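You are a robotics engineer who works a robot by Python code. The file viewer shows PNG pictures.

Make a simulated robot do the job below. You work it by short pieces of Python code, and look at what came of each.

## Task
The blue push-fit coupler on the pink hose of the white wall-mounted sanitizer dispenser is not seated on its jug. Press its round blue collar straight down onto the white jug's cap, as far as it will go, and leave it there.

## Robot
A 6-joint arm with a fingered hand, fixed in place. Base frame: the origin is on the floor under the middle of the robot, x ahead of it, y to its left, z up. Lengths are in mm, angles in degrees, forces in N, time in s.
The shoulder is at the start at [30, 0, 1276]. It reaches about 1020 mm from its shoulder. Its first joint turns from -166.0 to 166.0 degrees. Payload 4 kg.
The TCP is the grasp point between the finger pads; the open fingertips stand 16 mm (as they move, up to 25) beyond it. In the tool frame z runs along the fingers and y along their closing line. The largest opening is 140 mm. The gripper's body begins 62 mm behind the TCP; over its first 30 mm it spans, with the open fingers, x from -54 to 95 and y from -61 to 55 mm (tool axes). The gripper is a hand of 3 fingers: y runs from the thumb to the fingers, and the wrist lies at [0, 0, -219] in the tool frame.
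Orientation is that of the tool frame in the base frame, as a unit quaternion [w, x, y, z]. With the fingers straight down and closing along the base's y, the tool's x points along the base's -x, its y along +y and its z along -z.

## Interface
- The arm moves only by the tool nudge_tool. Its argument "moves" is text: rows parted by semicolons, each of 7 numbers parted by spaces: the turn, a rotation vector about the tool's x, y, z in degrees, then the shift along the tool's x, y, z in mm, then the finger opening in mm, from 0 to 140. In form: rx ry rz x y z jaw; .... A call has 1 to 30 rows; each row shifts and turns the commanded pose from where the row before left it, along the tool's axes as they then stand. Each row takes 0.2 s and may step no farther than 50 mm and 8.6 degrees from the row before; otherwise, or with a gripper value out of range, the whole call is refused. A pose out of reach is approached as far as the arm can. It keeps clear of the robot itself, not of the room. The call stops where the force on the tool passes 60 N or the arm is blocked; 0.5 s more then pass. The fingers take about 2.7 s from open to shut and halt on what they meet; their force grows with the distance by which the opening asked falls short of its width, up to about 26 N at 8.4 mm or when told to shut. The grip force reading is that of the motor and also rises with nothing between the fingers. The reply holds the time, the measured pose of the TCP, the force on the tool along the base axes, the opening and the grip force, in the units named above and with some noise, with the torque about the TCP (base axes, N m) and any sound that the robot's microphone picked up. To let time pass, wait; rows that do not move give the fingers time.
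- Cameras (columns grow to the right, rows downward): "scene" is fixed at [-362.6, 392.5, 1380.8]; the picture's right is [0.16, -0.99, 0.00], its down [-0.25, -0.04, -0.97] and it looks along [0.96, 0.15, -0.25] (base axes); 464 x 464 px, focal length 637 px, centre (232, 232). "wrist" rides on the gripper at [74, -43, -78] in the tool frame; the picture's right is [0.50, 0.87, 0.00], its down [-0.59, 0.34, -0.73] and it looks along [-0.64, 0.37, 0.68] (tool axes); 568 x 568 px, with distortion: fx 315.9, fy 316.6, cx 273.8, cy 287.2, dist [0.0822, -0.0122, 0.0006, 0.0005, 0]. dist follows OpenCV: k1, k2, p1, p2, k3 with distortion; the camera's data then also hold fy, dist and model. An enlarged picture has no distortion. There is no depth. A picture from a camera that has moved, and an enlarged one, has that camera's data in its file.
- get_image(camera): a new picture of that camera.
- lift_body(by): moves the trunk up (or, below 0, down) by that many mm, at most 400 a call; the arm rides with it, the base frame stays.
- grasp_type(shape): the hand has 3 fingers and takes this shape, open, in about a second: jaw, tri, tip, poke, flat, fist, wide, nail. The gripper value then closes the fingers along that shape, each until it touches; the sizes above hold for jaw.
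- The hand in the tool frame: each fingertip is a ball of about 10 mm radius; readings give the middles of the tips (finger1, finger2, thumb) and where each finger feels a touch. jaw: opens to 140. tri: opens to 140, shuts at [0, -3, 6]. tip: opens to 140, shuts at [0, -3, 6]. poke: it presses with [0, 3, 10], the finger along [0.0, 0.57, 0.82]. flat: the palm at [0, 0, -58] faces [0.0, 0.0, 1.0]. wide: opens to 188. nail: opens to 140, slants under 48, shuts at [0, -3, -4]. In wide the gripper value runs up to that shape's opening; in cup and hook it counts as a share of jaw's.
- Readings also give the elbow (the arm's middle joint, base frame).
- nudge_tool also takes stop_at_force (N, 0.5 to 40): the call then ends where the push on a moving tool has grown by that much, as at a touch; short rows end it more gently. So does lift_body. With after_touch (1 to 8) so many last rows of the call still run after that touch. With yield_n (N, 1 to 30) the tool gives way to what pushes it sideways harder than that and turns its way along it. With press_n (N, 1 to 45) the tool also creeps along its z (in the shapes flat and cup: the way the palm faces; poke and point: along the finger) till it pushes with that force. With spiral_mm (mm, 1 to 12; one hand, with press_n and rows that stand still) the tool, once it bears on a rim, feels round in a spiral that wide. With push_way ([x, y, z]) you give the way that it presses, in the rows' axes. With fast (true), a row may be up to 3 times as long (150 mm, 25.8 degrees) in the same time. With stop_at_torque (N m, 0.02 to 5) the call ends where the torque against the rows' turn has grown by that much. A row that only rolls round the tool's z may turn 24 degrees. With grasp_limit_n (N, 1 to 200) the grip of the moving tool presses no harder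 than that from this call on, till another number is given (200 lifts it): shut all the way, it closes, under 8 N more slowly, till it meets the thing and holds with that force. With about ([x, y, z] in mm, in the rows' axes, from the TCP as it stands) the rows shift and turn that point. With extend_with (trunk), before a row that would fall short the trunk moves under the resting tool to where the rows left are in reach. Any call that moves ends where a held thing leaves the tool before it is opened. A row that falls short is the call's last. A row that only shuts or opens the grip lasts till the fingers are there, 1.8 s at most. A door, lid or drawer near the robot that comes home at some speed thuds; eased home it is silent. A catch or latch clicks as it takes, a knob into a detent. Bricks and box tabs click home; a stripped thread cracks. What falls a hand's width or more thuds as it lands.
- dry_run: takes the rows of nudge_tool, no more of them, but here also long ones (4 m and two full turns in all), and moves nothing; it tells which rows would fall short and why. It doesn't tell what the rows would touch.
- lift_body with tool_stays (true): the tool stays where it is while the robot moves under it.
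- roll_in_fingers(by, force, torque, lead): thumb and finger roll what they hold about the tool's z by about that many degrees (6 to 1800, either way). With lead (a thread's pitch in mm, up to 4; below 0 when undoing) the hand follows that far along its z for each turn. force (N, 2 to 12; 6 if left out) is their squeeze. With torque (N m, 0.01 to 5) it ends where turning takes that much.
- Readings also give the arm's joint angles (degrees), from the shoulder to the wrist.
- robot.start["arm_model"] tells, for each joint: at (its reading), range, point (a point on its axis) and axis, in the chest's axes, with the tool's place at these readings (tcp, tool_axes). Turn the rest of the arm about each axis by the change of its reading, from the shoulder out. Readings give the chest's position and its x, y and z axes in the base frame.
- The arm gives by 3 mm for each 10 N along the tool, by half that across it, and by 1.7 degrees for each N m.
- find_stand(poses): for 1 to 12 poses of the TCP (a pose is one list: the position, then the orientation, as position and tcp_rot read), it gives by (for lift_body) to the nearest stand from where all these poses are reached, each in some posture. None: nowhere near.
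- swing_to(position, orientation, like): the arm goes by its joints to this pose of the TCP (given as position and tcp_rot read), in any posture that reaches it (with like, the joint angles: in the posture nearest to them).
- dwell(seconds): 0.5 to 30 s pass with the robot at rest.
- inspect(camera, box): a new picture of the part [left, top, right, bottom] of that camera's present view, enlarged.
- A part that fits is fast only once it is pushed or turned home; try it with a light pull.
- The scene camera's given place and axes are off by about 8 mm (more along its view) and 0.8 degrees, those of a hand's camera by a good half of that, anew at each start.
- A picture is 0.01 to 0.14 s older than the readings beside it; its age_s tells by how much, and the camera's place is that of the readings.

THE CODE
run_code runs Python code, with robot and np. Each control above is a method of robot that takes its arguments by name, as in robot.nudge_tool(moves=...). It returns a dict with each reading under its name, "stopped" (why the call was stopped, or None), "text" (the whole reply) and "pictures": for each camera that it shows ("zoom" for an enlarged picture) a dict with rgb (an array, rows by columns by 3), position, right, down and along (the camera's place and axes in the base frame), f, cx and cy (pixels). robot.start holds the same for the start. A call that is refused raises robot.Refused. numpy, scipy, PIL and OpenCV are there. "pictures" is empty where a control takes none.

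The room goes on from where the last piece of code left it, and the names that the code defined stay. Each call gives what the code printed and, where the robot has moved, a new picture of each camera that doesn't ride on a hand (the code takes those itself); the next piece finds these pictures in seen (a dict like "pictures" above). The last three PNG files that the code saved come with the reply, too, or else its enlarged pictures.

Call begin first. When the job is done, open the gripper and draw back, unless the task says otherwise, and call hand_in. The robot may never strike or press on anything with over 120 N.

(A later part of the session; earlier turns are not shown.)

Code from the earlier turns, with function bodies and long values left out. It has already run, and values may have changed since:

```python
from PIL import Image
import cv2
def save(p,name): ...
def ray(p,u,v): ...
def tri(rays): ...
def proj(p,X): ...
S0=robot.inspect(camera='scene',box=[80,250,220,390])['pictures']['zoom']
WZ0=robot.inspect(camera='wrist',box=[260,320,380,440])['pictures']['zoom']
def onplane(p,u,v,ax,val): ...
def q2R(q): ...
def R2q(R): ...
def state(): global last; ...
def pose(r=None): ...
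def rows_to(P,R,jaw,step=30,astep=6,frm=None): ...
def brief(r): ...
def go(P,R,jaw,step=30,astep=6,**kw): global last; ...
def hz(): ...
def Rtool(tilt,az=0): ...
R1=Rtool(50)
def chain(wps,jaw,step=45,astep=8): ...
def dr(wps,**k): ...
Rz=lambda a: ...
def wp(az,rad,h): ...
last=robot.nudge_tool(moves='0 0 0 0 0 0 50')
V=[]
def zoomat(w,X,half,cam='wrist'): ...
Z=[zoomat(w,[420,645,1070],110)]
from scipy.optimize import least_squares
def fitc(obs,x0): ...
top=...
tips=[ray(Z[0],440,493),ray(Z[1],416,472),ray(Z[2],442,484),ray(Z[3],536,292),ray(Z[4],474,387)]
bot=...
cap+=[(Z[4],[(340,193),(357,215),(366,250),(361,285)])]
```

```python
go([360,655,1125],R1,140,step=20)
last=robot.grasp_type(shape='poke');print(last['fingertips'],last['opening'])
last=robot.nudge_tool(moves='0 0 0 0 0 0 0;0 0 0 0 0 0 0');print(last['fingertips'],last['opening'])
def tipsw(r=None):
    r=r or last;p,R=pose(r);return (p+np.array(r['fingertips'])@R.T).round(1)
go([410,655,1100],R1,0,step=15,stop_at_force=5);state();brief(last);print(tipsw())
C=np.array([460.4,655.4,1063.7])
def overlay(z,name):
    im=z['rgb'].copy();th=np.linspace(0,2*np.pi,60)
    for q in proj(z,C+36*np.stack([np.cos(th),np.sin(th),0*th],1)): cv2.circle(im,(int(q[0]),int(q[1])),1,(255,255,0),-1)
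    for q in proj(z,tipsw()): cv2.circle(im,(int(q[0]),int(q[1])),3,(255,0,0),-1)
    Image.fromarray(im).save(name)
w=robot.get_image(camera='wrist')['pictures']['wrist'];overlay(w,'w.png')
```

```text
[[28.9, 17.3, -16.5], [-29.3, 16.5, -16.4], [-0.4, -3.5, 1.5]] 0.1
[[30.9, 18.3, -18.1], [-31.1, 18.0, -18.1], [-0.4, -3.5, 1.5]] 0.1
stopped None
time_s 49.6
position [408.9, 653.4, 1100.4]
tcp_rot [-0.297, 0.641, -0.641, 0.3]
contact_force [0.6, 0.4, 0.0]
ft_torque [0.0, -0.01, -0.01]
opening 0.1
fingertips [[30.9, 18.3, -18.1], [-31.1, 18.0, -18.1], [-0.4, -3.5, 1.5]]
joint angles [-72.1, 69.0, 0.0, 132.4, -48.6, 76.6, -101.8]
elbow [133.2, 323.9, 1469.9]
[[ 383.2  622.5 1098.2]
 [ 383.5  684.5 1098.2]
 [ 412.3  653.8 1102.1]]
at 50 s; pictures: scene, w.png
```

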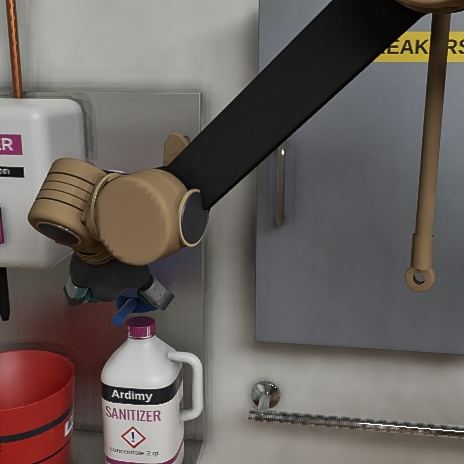

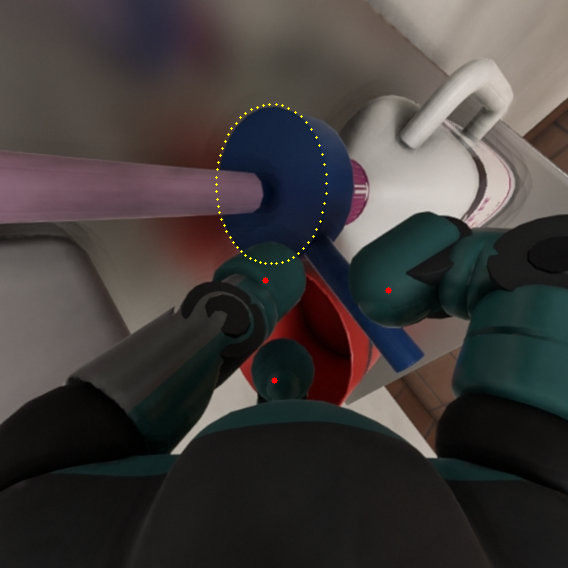

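```python
last=robot.lift_body(by=-70,tool_stays=True);print(last['stopped'],last['position'],last['joint angles'])
state()
def tcp_for_tip(T,R=R1): return np.array(T,float)-R@np.array([-0.3,-3.4,1.5])
print(dr([(tcp_for_tip([436,657,1088]),R1),(tcp_for_tip([436,657,1020]),R1)],step=10))
go(tcp_for_tip([433,657,1090]),R1,0,step=6,stop_at_force=3);state();brief(last);print(tipsw())
w=robot.get_image(camera='wrist')['pictures']['wrist'];overlay(w,'w.png')
z=zoomat(w,[445,657,1075],110);save(z,'z.png')
```

```text
None [409.8, 653.2, 1101.6] [-72.1, 61.1, 0.0, 126.7, -48.6, 76.6, -101.9]
([3, 10], 'every row is in reach')
stopped None
time_s 53.6
position [427.9, 657.0, 1087.5]
tcp_rot [0.3, -0.639, 0.643, -0.296]
contact_force [0.7, 0.3, 0.0]
ft_torque [0.0, 0.03, 0.0]
opening 0.1
fingertips [[30.9, 18.3, -18.1], [-31.1, 18.0, -18.1], [-0.4, -3.5, 1.5]]
joint angles [-70.7, 63.6, 0.0, 126.7, -48.3, 75.2, -102.5]
elbow [136.6, 308.0, 1429.0]
[[ 402.2  626.2 1084.9]
 [ 402.5  688.2 1085.6]
 [ 431.3  657.4 1089.2]]
at 54 s; pictures: scene, w.png, z.png
```

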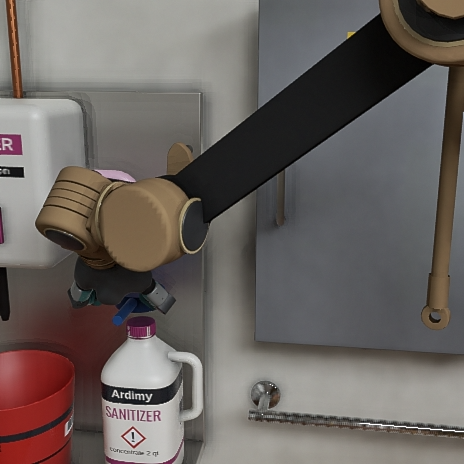

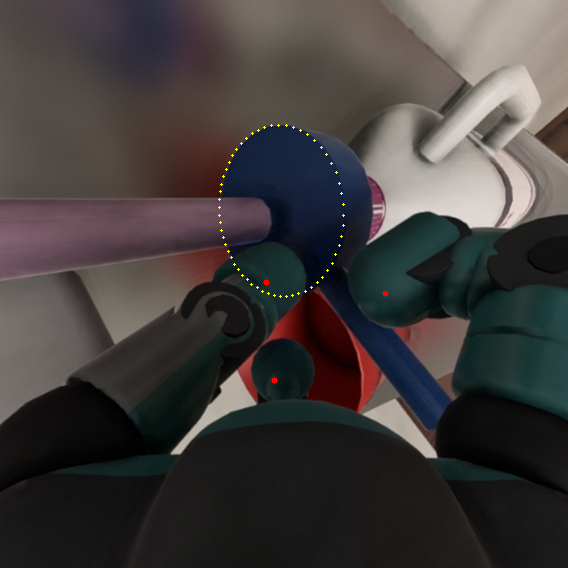

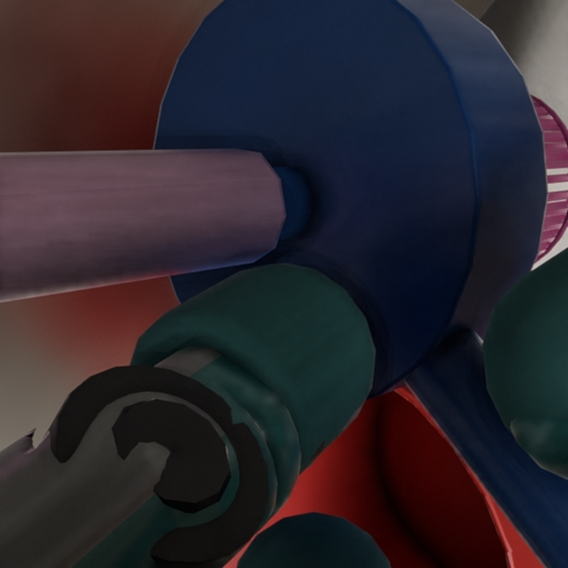

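```python
def shift(d,n=1,jaw=0,**kw):
    global last
    p,R=pose();s=R1.T@np.array(d,float)/n
    last=robot.nudge_tool(moves=';'.join(['0 0 0 %.3f %.3f %.3f %g'%(*s,jaw)]*n),**kw);return last
shift([2.5,0,0],2,stop_at_force=3);print(tipsw()[2],last['contact_force'])
shift([0,0,-22],15,stop_at_force=3);print(last['text']);print(tipsw())
w=robot.get_image(camera='wrist')['pictures']['wrist'];overlay(w,'w.png')
z=zoomat(w,[445,657,1060],120);save(z,'z.png')
```

```text
[ 432.1  657.5 1089.6] [-0.1, 0.4, -0.6]
time_s: 57.6
position: [432.2, 656.5, 1068.1]
tcp_rot: [0.3, -0.64, 0.643, -0.297]
contact_force: [0.0, -0.6, 1.7]
ft_torque: [0.01, 0.01, 0.0]
opening: 0.1
grip_force: 0.1
shape: poke
fingertips: [[30.9, 18.3, -18.1], [-31.1, 18.0, -18.1], [-0.4, -3.5, 1.5]]
touch: [-, -, [0.4, 4.5, 6.9]]
joint angles: [-70.4, 66.0, 0.0, 128.1, -48.2, 75.0, -102.7]
elbow: [141.0, 314.9, 1413.8]
joints allow a turn about the tool's z of: [270.0, -70.0]
trunk travel left (down, up): [-265.0, 325.0]
chest position: [-1.1, -0.3, 1267.6]
chest axes: [[1.0, -0.0001, -0.0001], [0.0001, 1.0, -0.0002], [0.0001, 0.0002, 1.0]]
[[ 406.5  625.7 1065.6]
 [ 406.8  687.7 1066.2]
 [ 435.6  656.9 1069.8]]
at 58 s; pictures: scene, w.png, z.png
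```

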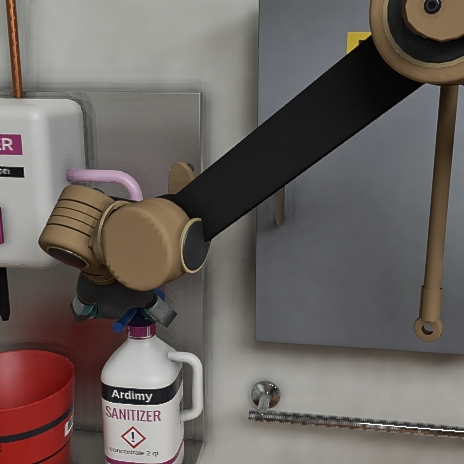

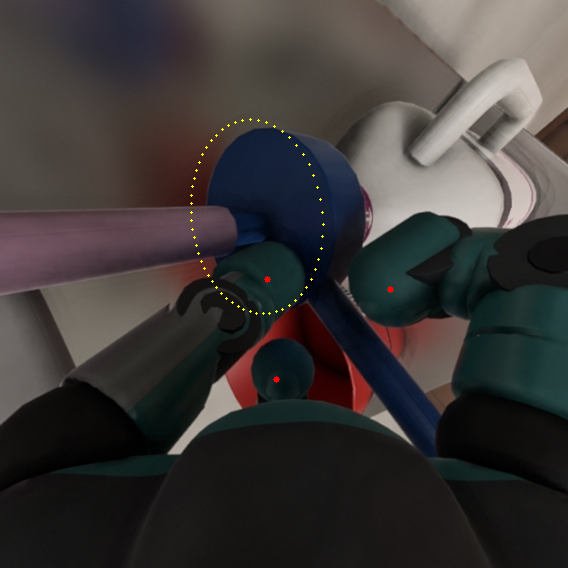

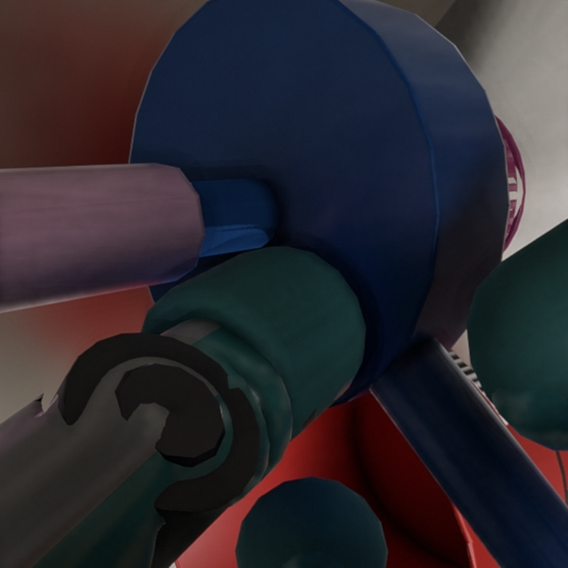

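```python
for i in range(4):
    shift([0,0,-7],5,stop_at_force=8)
    print(last['stopped'],tipsw()[2],last['contact_force'],last.get('touch'),[l for l in last['text'].split('\n') if 'sound' in l or 'click' in l or 'heard' in l])
    if last['stopped'] or last['contact_force'][2]>8: break
print(last['text'])
w=robot.get_image(camera='wrist')['pictures']['wrist'];overlay(w,'w.png')
z=zoomat(w,[445,657,1035],120);save(z,'z.png')
```

```text
None [ 434.   655.9 1060.6] [1.6, 0.2, 1.0] [None, None, [-0.3, 3.2, 7.5]] []
None [ 433.3  657.2 1053.3] [0.4, -0.3, 0.7] [None, None, [-0.1, 5.8, 5.9]] []
None [ 426.2  655.9 1046.8] [0.8, -0.8, 0.4] [None, None, [1.4, 7.5, 4.0]] []
None [ 418.8  657.6 1040. ] [-0.8, -0.1, 5.9] [None, None, [1.5, 10.2, 3.6]] []
time_s: 63.5
position: [430.5, 657.6, 1039.8]
tcp_rot: [0.299, -0.64, 0.643, -0.297]
contact_force: [-0.8, -0.1, 5.9]
ft_torque: [-0.05, 0.04, -0.01]
opening: 0.1
grip_force: 0.0
shape: poke
fingertips: [[30.9, 18.3, -18.1], [-31.1, 18.0, -18.1], [0.0, 7.4, -9.1]]
touch: [-, -, [1.5, 10.2, 3.6]]
joint angles: [-70.5, 69.1, 0.0, 130.3, -48.2, 75.1, -102.6]
elbow: [141.8, 322.1, 1400.0]
joints allow a turn about the tool's z of: [270.0, -70.0]
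trunk travel left (down, up): [-265.0, 325.0]
chest position: [-0.8, 0.6, 1268.5]
chest axes: [[1.0, 0.0, 0.0002], [0.0, 1.0, 0.0001], [-0.0002, -0.0001, 1.0]]
at 64 s; pictures: scene, w.png, z.png
```

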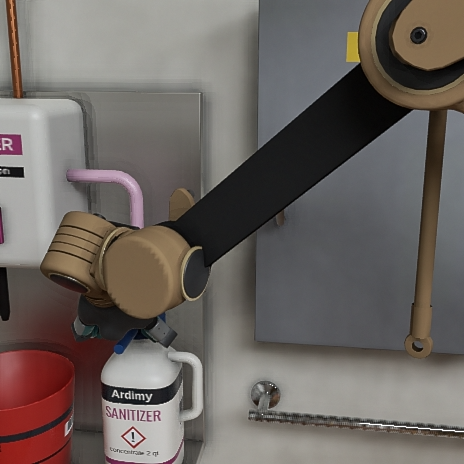

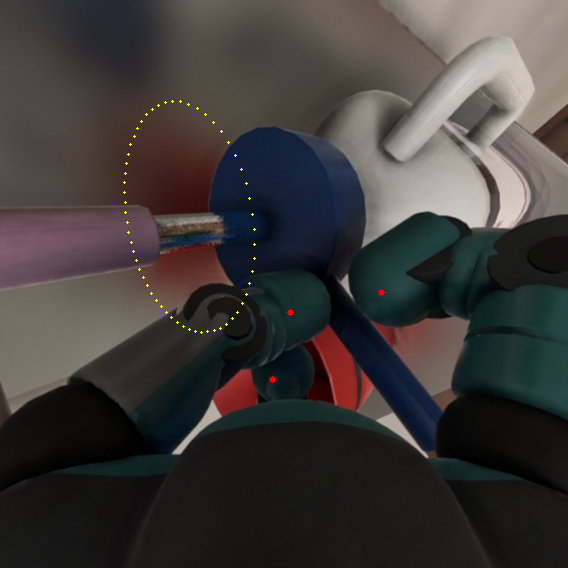

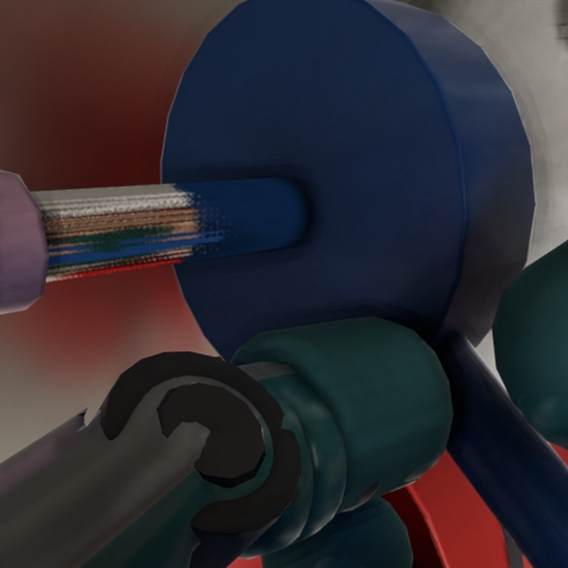

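```python
shift([-3,0,22],8,jaw=0);print(last['stopped'],last['fingertips'],last['contact_force'],last.get('touch'))
shift([-12,0,5],3,jaw=0)
last=robot.grasp_type(shape='poke');print(last['fingertips'],last['opening'])
last=robot.nudge_tool(moves='0 0 0 0 0 0 140;0 0 0 0 0 0 140');print(last['fingertips'],last['opening'])
state();print(last['text']);print(tipsw())
w=robot.get_image(camera='wrist')['pictures']['wrist'];overlay(w,'w.png')
z=zoomat(w,[450,657,1025],120);save(z,'z.png')
```

```text
None [[30.9, 18.3, -18.1], [-31.1, 18.0, -18.1], [-0.5, -2.7, 1.0]] [-0.4, 0.3, -0.2] None
[[30.9, 18.3, -18.1], [-31.1, 18.0, -18.1], [-0.5, -2.7, 1.0]] 0.1
[[30.9, 18.3, -18.1], [-31.1, 18.0, -18.1], [-0.5, -2.7, 1.0]] 0.1
time_s: 68.3
position: [415.9, 655.9, 1067.1]
tcp_rot: [0.299, -0.64, 0.642, -0.298]
contact_force: [0.2, 0.2, 0.5]
mean force: [0.24, -0.32, -0.43]
ft_torque: [0.01, 0.0, 0.02]
opening: 0.1
grip_force: 0.0
shape: poke
fingertips: [[30.9, 18.3, -18.1], [-31.1, 18.0, -18.1], [-0.5, -2.7, 1.0]]
joint angles: [-71.5, 65.3, 0.0, 129.2, -48.4, 75.8, -101.9]
elbow: [135.5, 316.8, 1419.0]
trunk travel left (down, up): [-265.0, 325.0]
chest position: [-0.3, -0.1, 1268.0]
chest axes: [[1.0, 0.0, -0.0001], [0.0, 1.0, -0.0004], [0.0001, 0.0004, 1.0]]
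[[ 390.2  625.1 1064.7]
 [ 390.5  687.1 1065. ]
 [ 418.4  656.4 1068.5]]
at 68 s; pictures: scene, w.png, z.png
```

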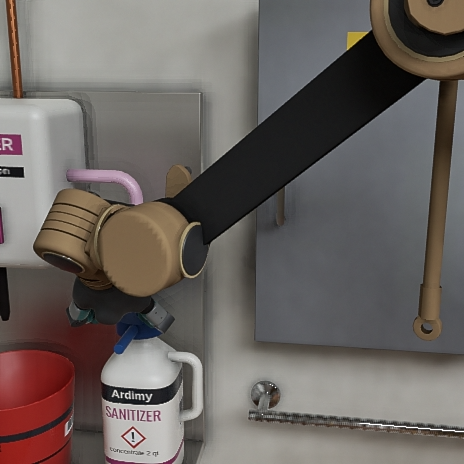

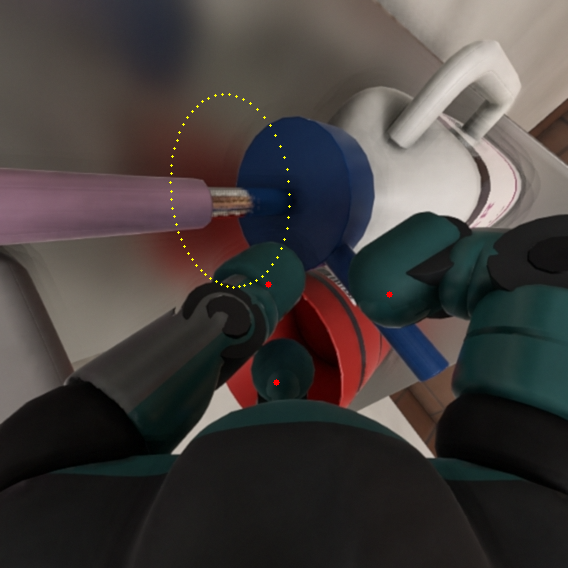

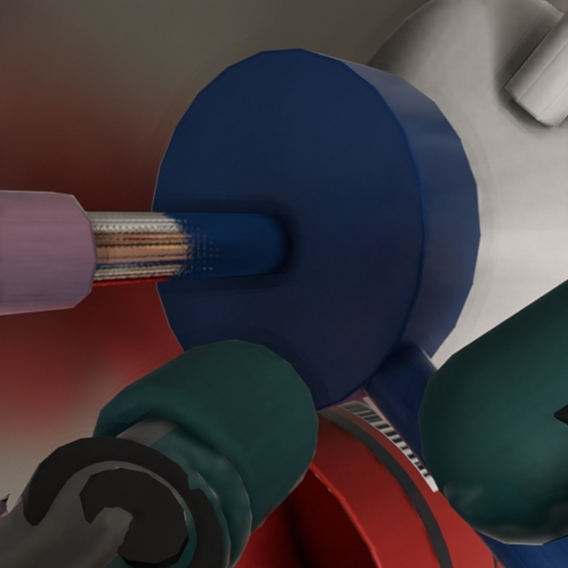

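```python
def fitz(p,pts,z0,free=False):
    th=np.linspace(0,2*np.pi,1500)
    def res(x):
        Cc=proj(p,np.stack([C[0]+36.1*np.cos(th),C[1]+36.1*np.sin(th),np.full_like(th,x[0])],1))
        return [np.linalg.norm(Cc-np.array(q),axis=1).min() for q in pts]
    zs=np.arange(z0-30,z0+30,0.2);e=[np.sqrt(np.mean(np.square(res([a])))) for a in zs]
    return zs[np.argmin(e)].round(1),np.min(e).round(1)
print(fitz(z,[(300,49),(258,53),(225,68),(190,103),(163,152),(158,290),(180,342),(330,406),(385,362),(415,290),(424,230),(415,160),(390,103),(345,62)],1030))
go(tcp_for_tip([437,656.5,1052]),R1,0,step=5,stop_at_force=3);print(last['stopped'],tipsw()[2],last['contact_force'])
for i in range(7):
    shift([0,0,-3],2,stop_at_force=10)
    print(last['stopped'],last['position'],tipsw()[2],last['fingertips'][2],last['contact_force'],last.get('touch'))
    if last['stopped'] or last['contact_force'][2]>8 or last['fingertips'][2][1]>2: break
print(last['text'])
w=robot.get_image(camera='wrist')['pictures']['wrist'];overlay(w,'w.png')
z=zoomat(w,[450,657,1030],120);save(z,'z.png')
```

```text
(np.float64(1022.8), np.float64(3.2))
None [ 437.1  657.6 1050.3] [0.1, -0.6, 0.7]
None [434.7, 656.5, 1046.3] [ 437.2  657.  1047.7] [-0.5, -2.7, 1.0] [-1.0, -0.1, -0.3] None
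None [435.3, 657.1, 1042.9] [ 437.8  657.6 1044.3] [-0.5, -2.7, 1.0] [0.3, 0.3, 0.4] None
None [435.4, 656.7, 1040.7] [ 437.9  657.2 1042.1] [-0.5, -2.7, 1.0] [-0.2, -0.1, 0.8] None
None [434.0, 657.3, 1037.3] [ 436.5  657.8 1038.7] [-0.5, -2.7, 1.0] [-0.8, -0.1, 1.0] [None, None, [0.0, 3.5, 7.2]]
None [433.4, 658.3, 1035.9] [ 437.8  658.4 1037.9] [-0.1, -4.4, 2.1] [0.1, -0.4, 7.6] [None, None, [0.1, 1.5, 7.3]]
None [432.7, 656.5, 1034.4] [ 437.1  656.1 1037.2] [0.4, -5.0, 1.6] [0.7, 0.8, 15.0] [None, None, [-0.2, 1.2, 6.1]]
time_s: 74.9
position: [432.7, 656.5, 1034.4]
tcp_rot: [-0.303, 0.641, -0.639, 0.297]
contact_force: [0.7, 0.8, 15.0]
ft_torque: [0.0, -0.05, -0.01]
opening: 0.1
grip_force: 0.0
shape: poke
fingertips: [[30.9, 18.3, -18.1], [-31.1, 18.0, -18.1], [0.4, -5.0, 1.6]]
touch: [-, -, [-0.2, 1.2, 6.1]]
joint angles: [-70.3, 69.8, 0.0, 130.7, -48.3, 74.5, -103.1]
elbow: [145.9, 320.2, 1394.9]
joints allow a turn about the tool's z of: [270.0, -70.0]
trunk travel left (down, up): [-265.0, 325.0]
chest position: [-0.7, -0.9, 1268.1]
chest axes: [[1.0, -0.0001, 0.0005], [0.0001, 1.0, 0.0005], [-0.0005, -0.0005, 1.0]]
at 75 s; pictures: scene, w.png, z.png
```

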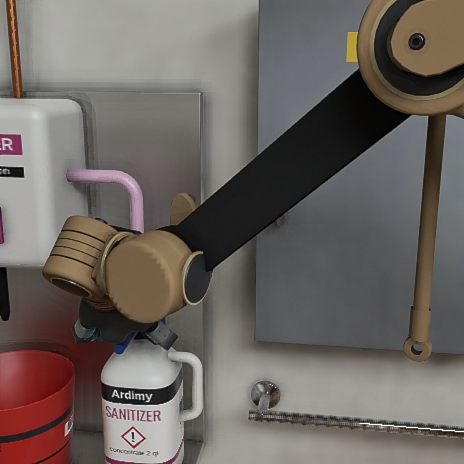

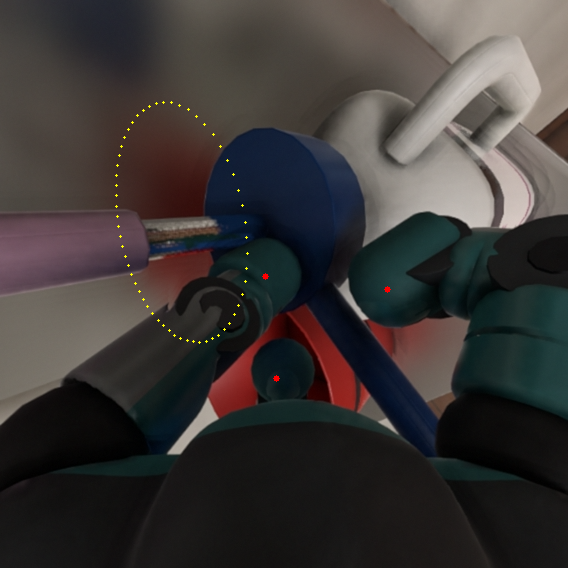

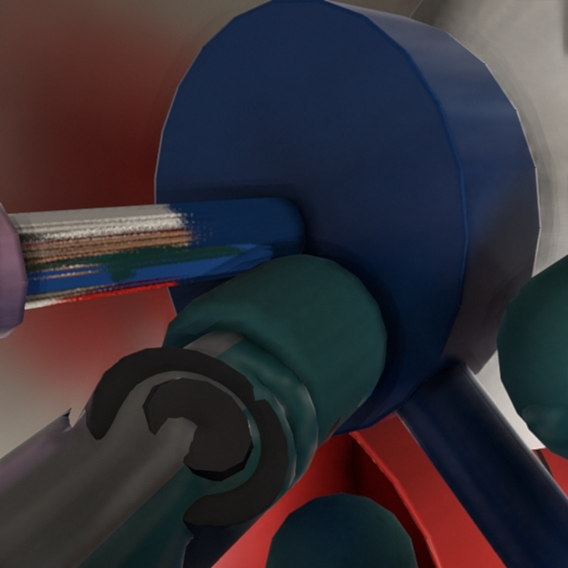

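```python
for i in range(6):
    shift([0,0,-2],2,stop_at_force=15)
    print(last['stopped'],last['position'],tipsw()[2],last['fingertips'][2],last['contact_force'],last.get('touch'),[k for k in last if 'sound' in k or 'hear' in k])
    if last['stopped'] or last['contact_force'][2]>29 or abs(last['fingertips'][2][1]+3)>7: break
state();print(last['text'])
w=robot.get_image(camera='wrist')['pictures']['wrist'];overlay(w,'w.png')
z=zoomat(w,[450,657,1030],120);save(z,'z.png')
```

```text
None [432.7, 656.3, 1034.1] [ 437.1  655.9 1036.9] [0.4, -5.0, 1.6] [-0.2, 2.7, 18.7] [None, None, [0.6, 0.9, 7.3]] []
None [433.9, 657.2, 1034.6] [ 438.2  657.6 1037. ] [-0.4, -4.6, 1.8] [2.2, 3.5, 23.7] [None, None, [-0.1, 1.8, 5.7]] []
None [433.5, 656.7, 1034.6] [ 437.8  657.1 1037. ] [-0.4, -4.6, 1.8] [3.6, 3.4, 28.6] [None, None, [0.0, 0.2, 5.9]] []
None [431.3, 657.1, 1034.5] [ 437.2  656.8 1036.8] [0.4, -5.5, 3.1] [3.4, 2.7, 33.7] [None, None, [-0.5, 0.5, 6.5]] []
time_s: 78.6
position: [432.0, 656.8, 1033.1]
tcp_rot: [-0.307, 0.641, -0.637, 0.299]
contact_force: [5.3, 4.6, 35.6]
mean force: [3.65, 4.73, 35.01]
ft_torque: [-0.03, -0.16, 0.01]
opening: 0.1
grip_force: 0.0
shape: poke
fingertips: [[30.9, 18.3, -18.1], [-31.1, 18.0, -18.1], [-0.2, -4.3, 2.3]]
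touch: [-, -, [-0.7, 0.9, 5.4]]
joint angles: [-70.3, 70.2, 0.0, 130.8, -48.8, 74.4, -103.0]
elbow: [144.4, 323.9, 1390.4]
trunk travel left (down, up): [-265.0, 325.0]
chest position: [-1.1, -1.7, 1268.5]
chest axes: [[1.0, -0.0002, 0.0012], [0.0002, 1.0, 0.0018], [-0.0012, -0.0018, 1.0]]
at 79 s; pictures: scene, w.png, z.png
```

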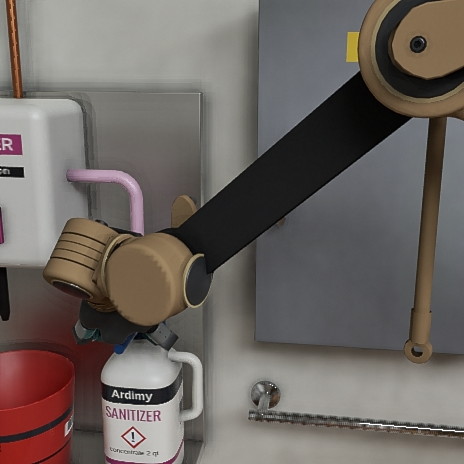

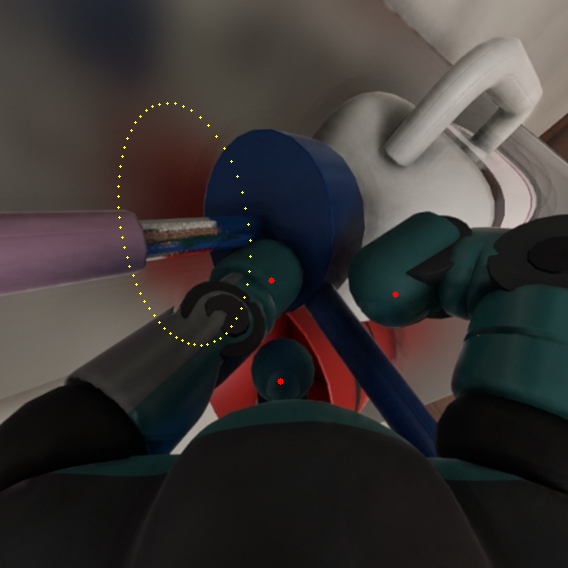

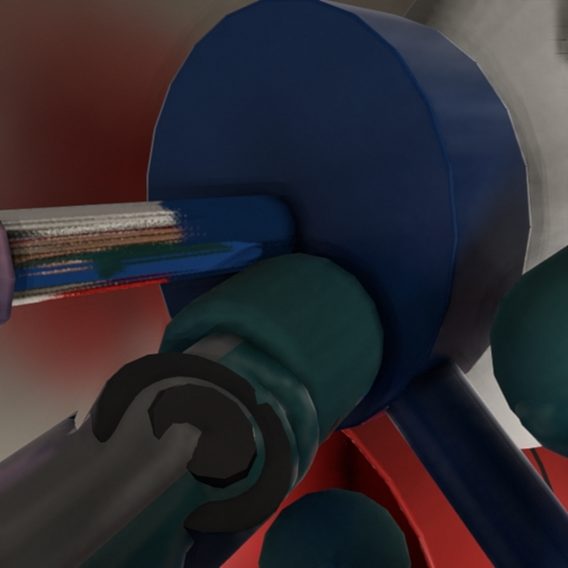

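```python
shift([-2,0,18],6);print(last['stopped'],last['position'],last['contact_force'])
shift([-8,0,20],4);print(last['stopped'],last['position'],last['contact_force'])
go([330,640,1090],R1,0,step=15);print(last['stopped'],last['position'],last['contact_force'])
last=robot.grasp_type(shape='jaw')
go([310,580,1040],R1,140,step=15,stop_at_force=5);state();brief(last)
w=robot.get_image(camera='wrist')['pictures']['wrist'];save(w,'w.png')
z=zoomat(w,[450,657,1015],90);save(z,'z.png')
```

```text
None [432.0, 657.3, 1039.5] [1.2, -0.4, -0.2]
None [424.2, 656.5, 1061.0] [0.1, 0.1, -0.7]
None [331.2, 642.0, 1089.2] [0.4, 0.2, -0.6]
stopped None
time_s 88.5
position [309.4, 578.7, 1041.8]
tcp_rot [-0.298, 0.642, -0.64, 0.3]
contact_force [-0.1, 0.0, 0.1]
ft_torque [0.0, -0.02, 0.01]
opening 140.2
fingertips [[70.4, 41.1, 6.3], [-67.6, 38.4, 7.1], [-0.2, -80.2, 6.2]]
joint angles [-79.1, 57.5, 0.0, 146.9, -49.5, 81.8, -97.1]
elbow [83.6, 302.3, 1463.4]
at 89 s; pictures: scene, w.png, z.png
```

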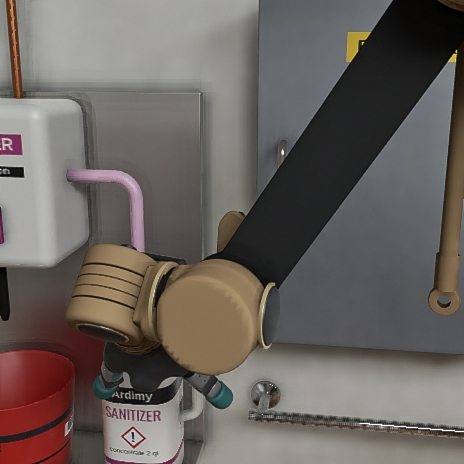

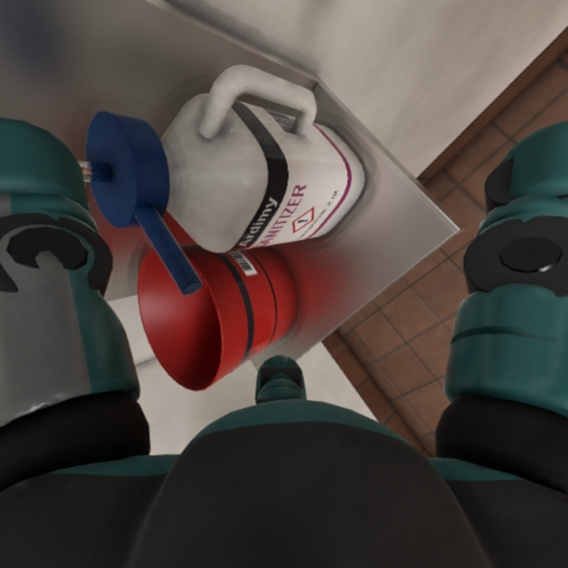

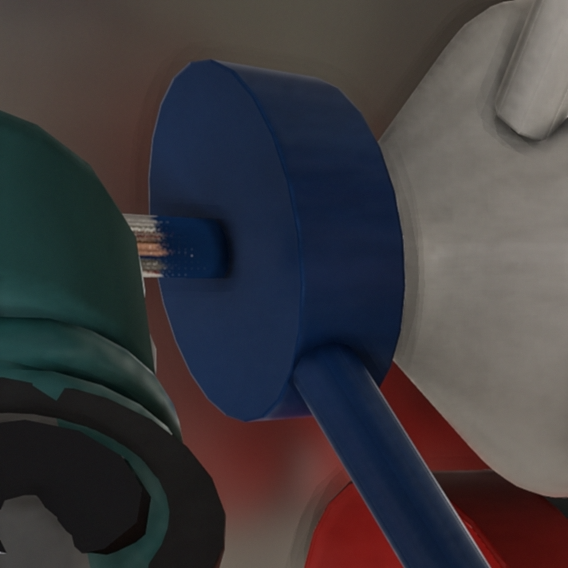

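```python
print(fitz(z,[(207,59),(185,68),(163,98),(150,160),(172,335),(200,388),(228,414),(252,421),(280,400),(298,335),(302,260),(292,190),(268,120),(238,75)],1025))
wps=[([260,560,1080],R1),([230,500,1060],Rtool(0))]
m,t=dr(wps,step=20,astep=6);print(m,t)
if 'every row' in t:
    for P,R in wps:
        go(P,R,140,step=20);print(last['stopped'],last['position'])
last=robot.dwell(seconds=5);brief(last)
S1=robot.inspect(camera='scene',box=[80,250,220,390])['pictures']['zoom']
Image.fromarray(np.hstack([S0['rgb'],S1['rgb']])).save('cmp.png')
```

```text
(np.float64(1024.2), np.float64(4.7))
[4, 13] every row is in reach
None [259.9, 562.0, 1079.2]
None [228.2, 497.9, 1060.3]
stopped None
time_s 96.9
position [227.9, 498.1, 1060.3]
tcp_rot [0.001, 0.708, -0.707, 0.003]
contact_force [0.3, -1.1, -0.6]
ft_torque [0.0, 0.01, -0.02]
opening 140.2
fingertips [[70.4, 41.1, 6.3], [-67.6, 38.4, 7.1], [-0.2, -80.2, 6.2]]
joint angles [-68.4, 39.8, 0.0, 142.9, -0.3, 90.2, -111.7]
elbow [115.9, 218.0, 1548.0]
at 97 s; pictures: scene, cmp.png
```

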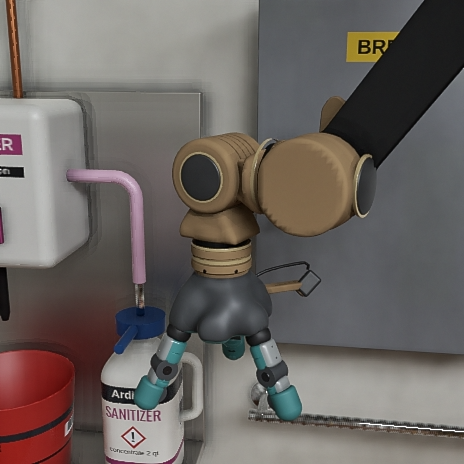

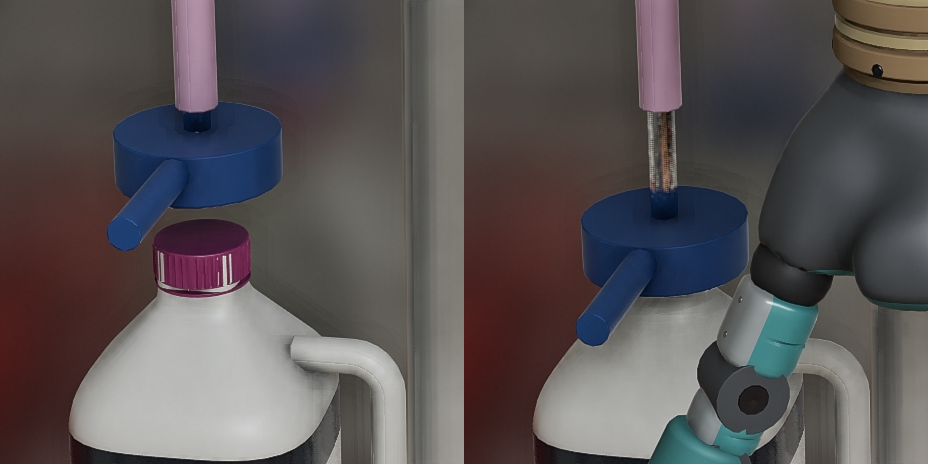

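Request:
hand_in()

```text
Handed in.
```

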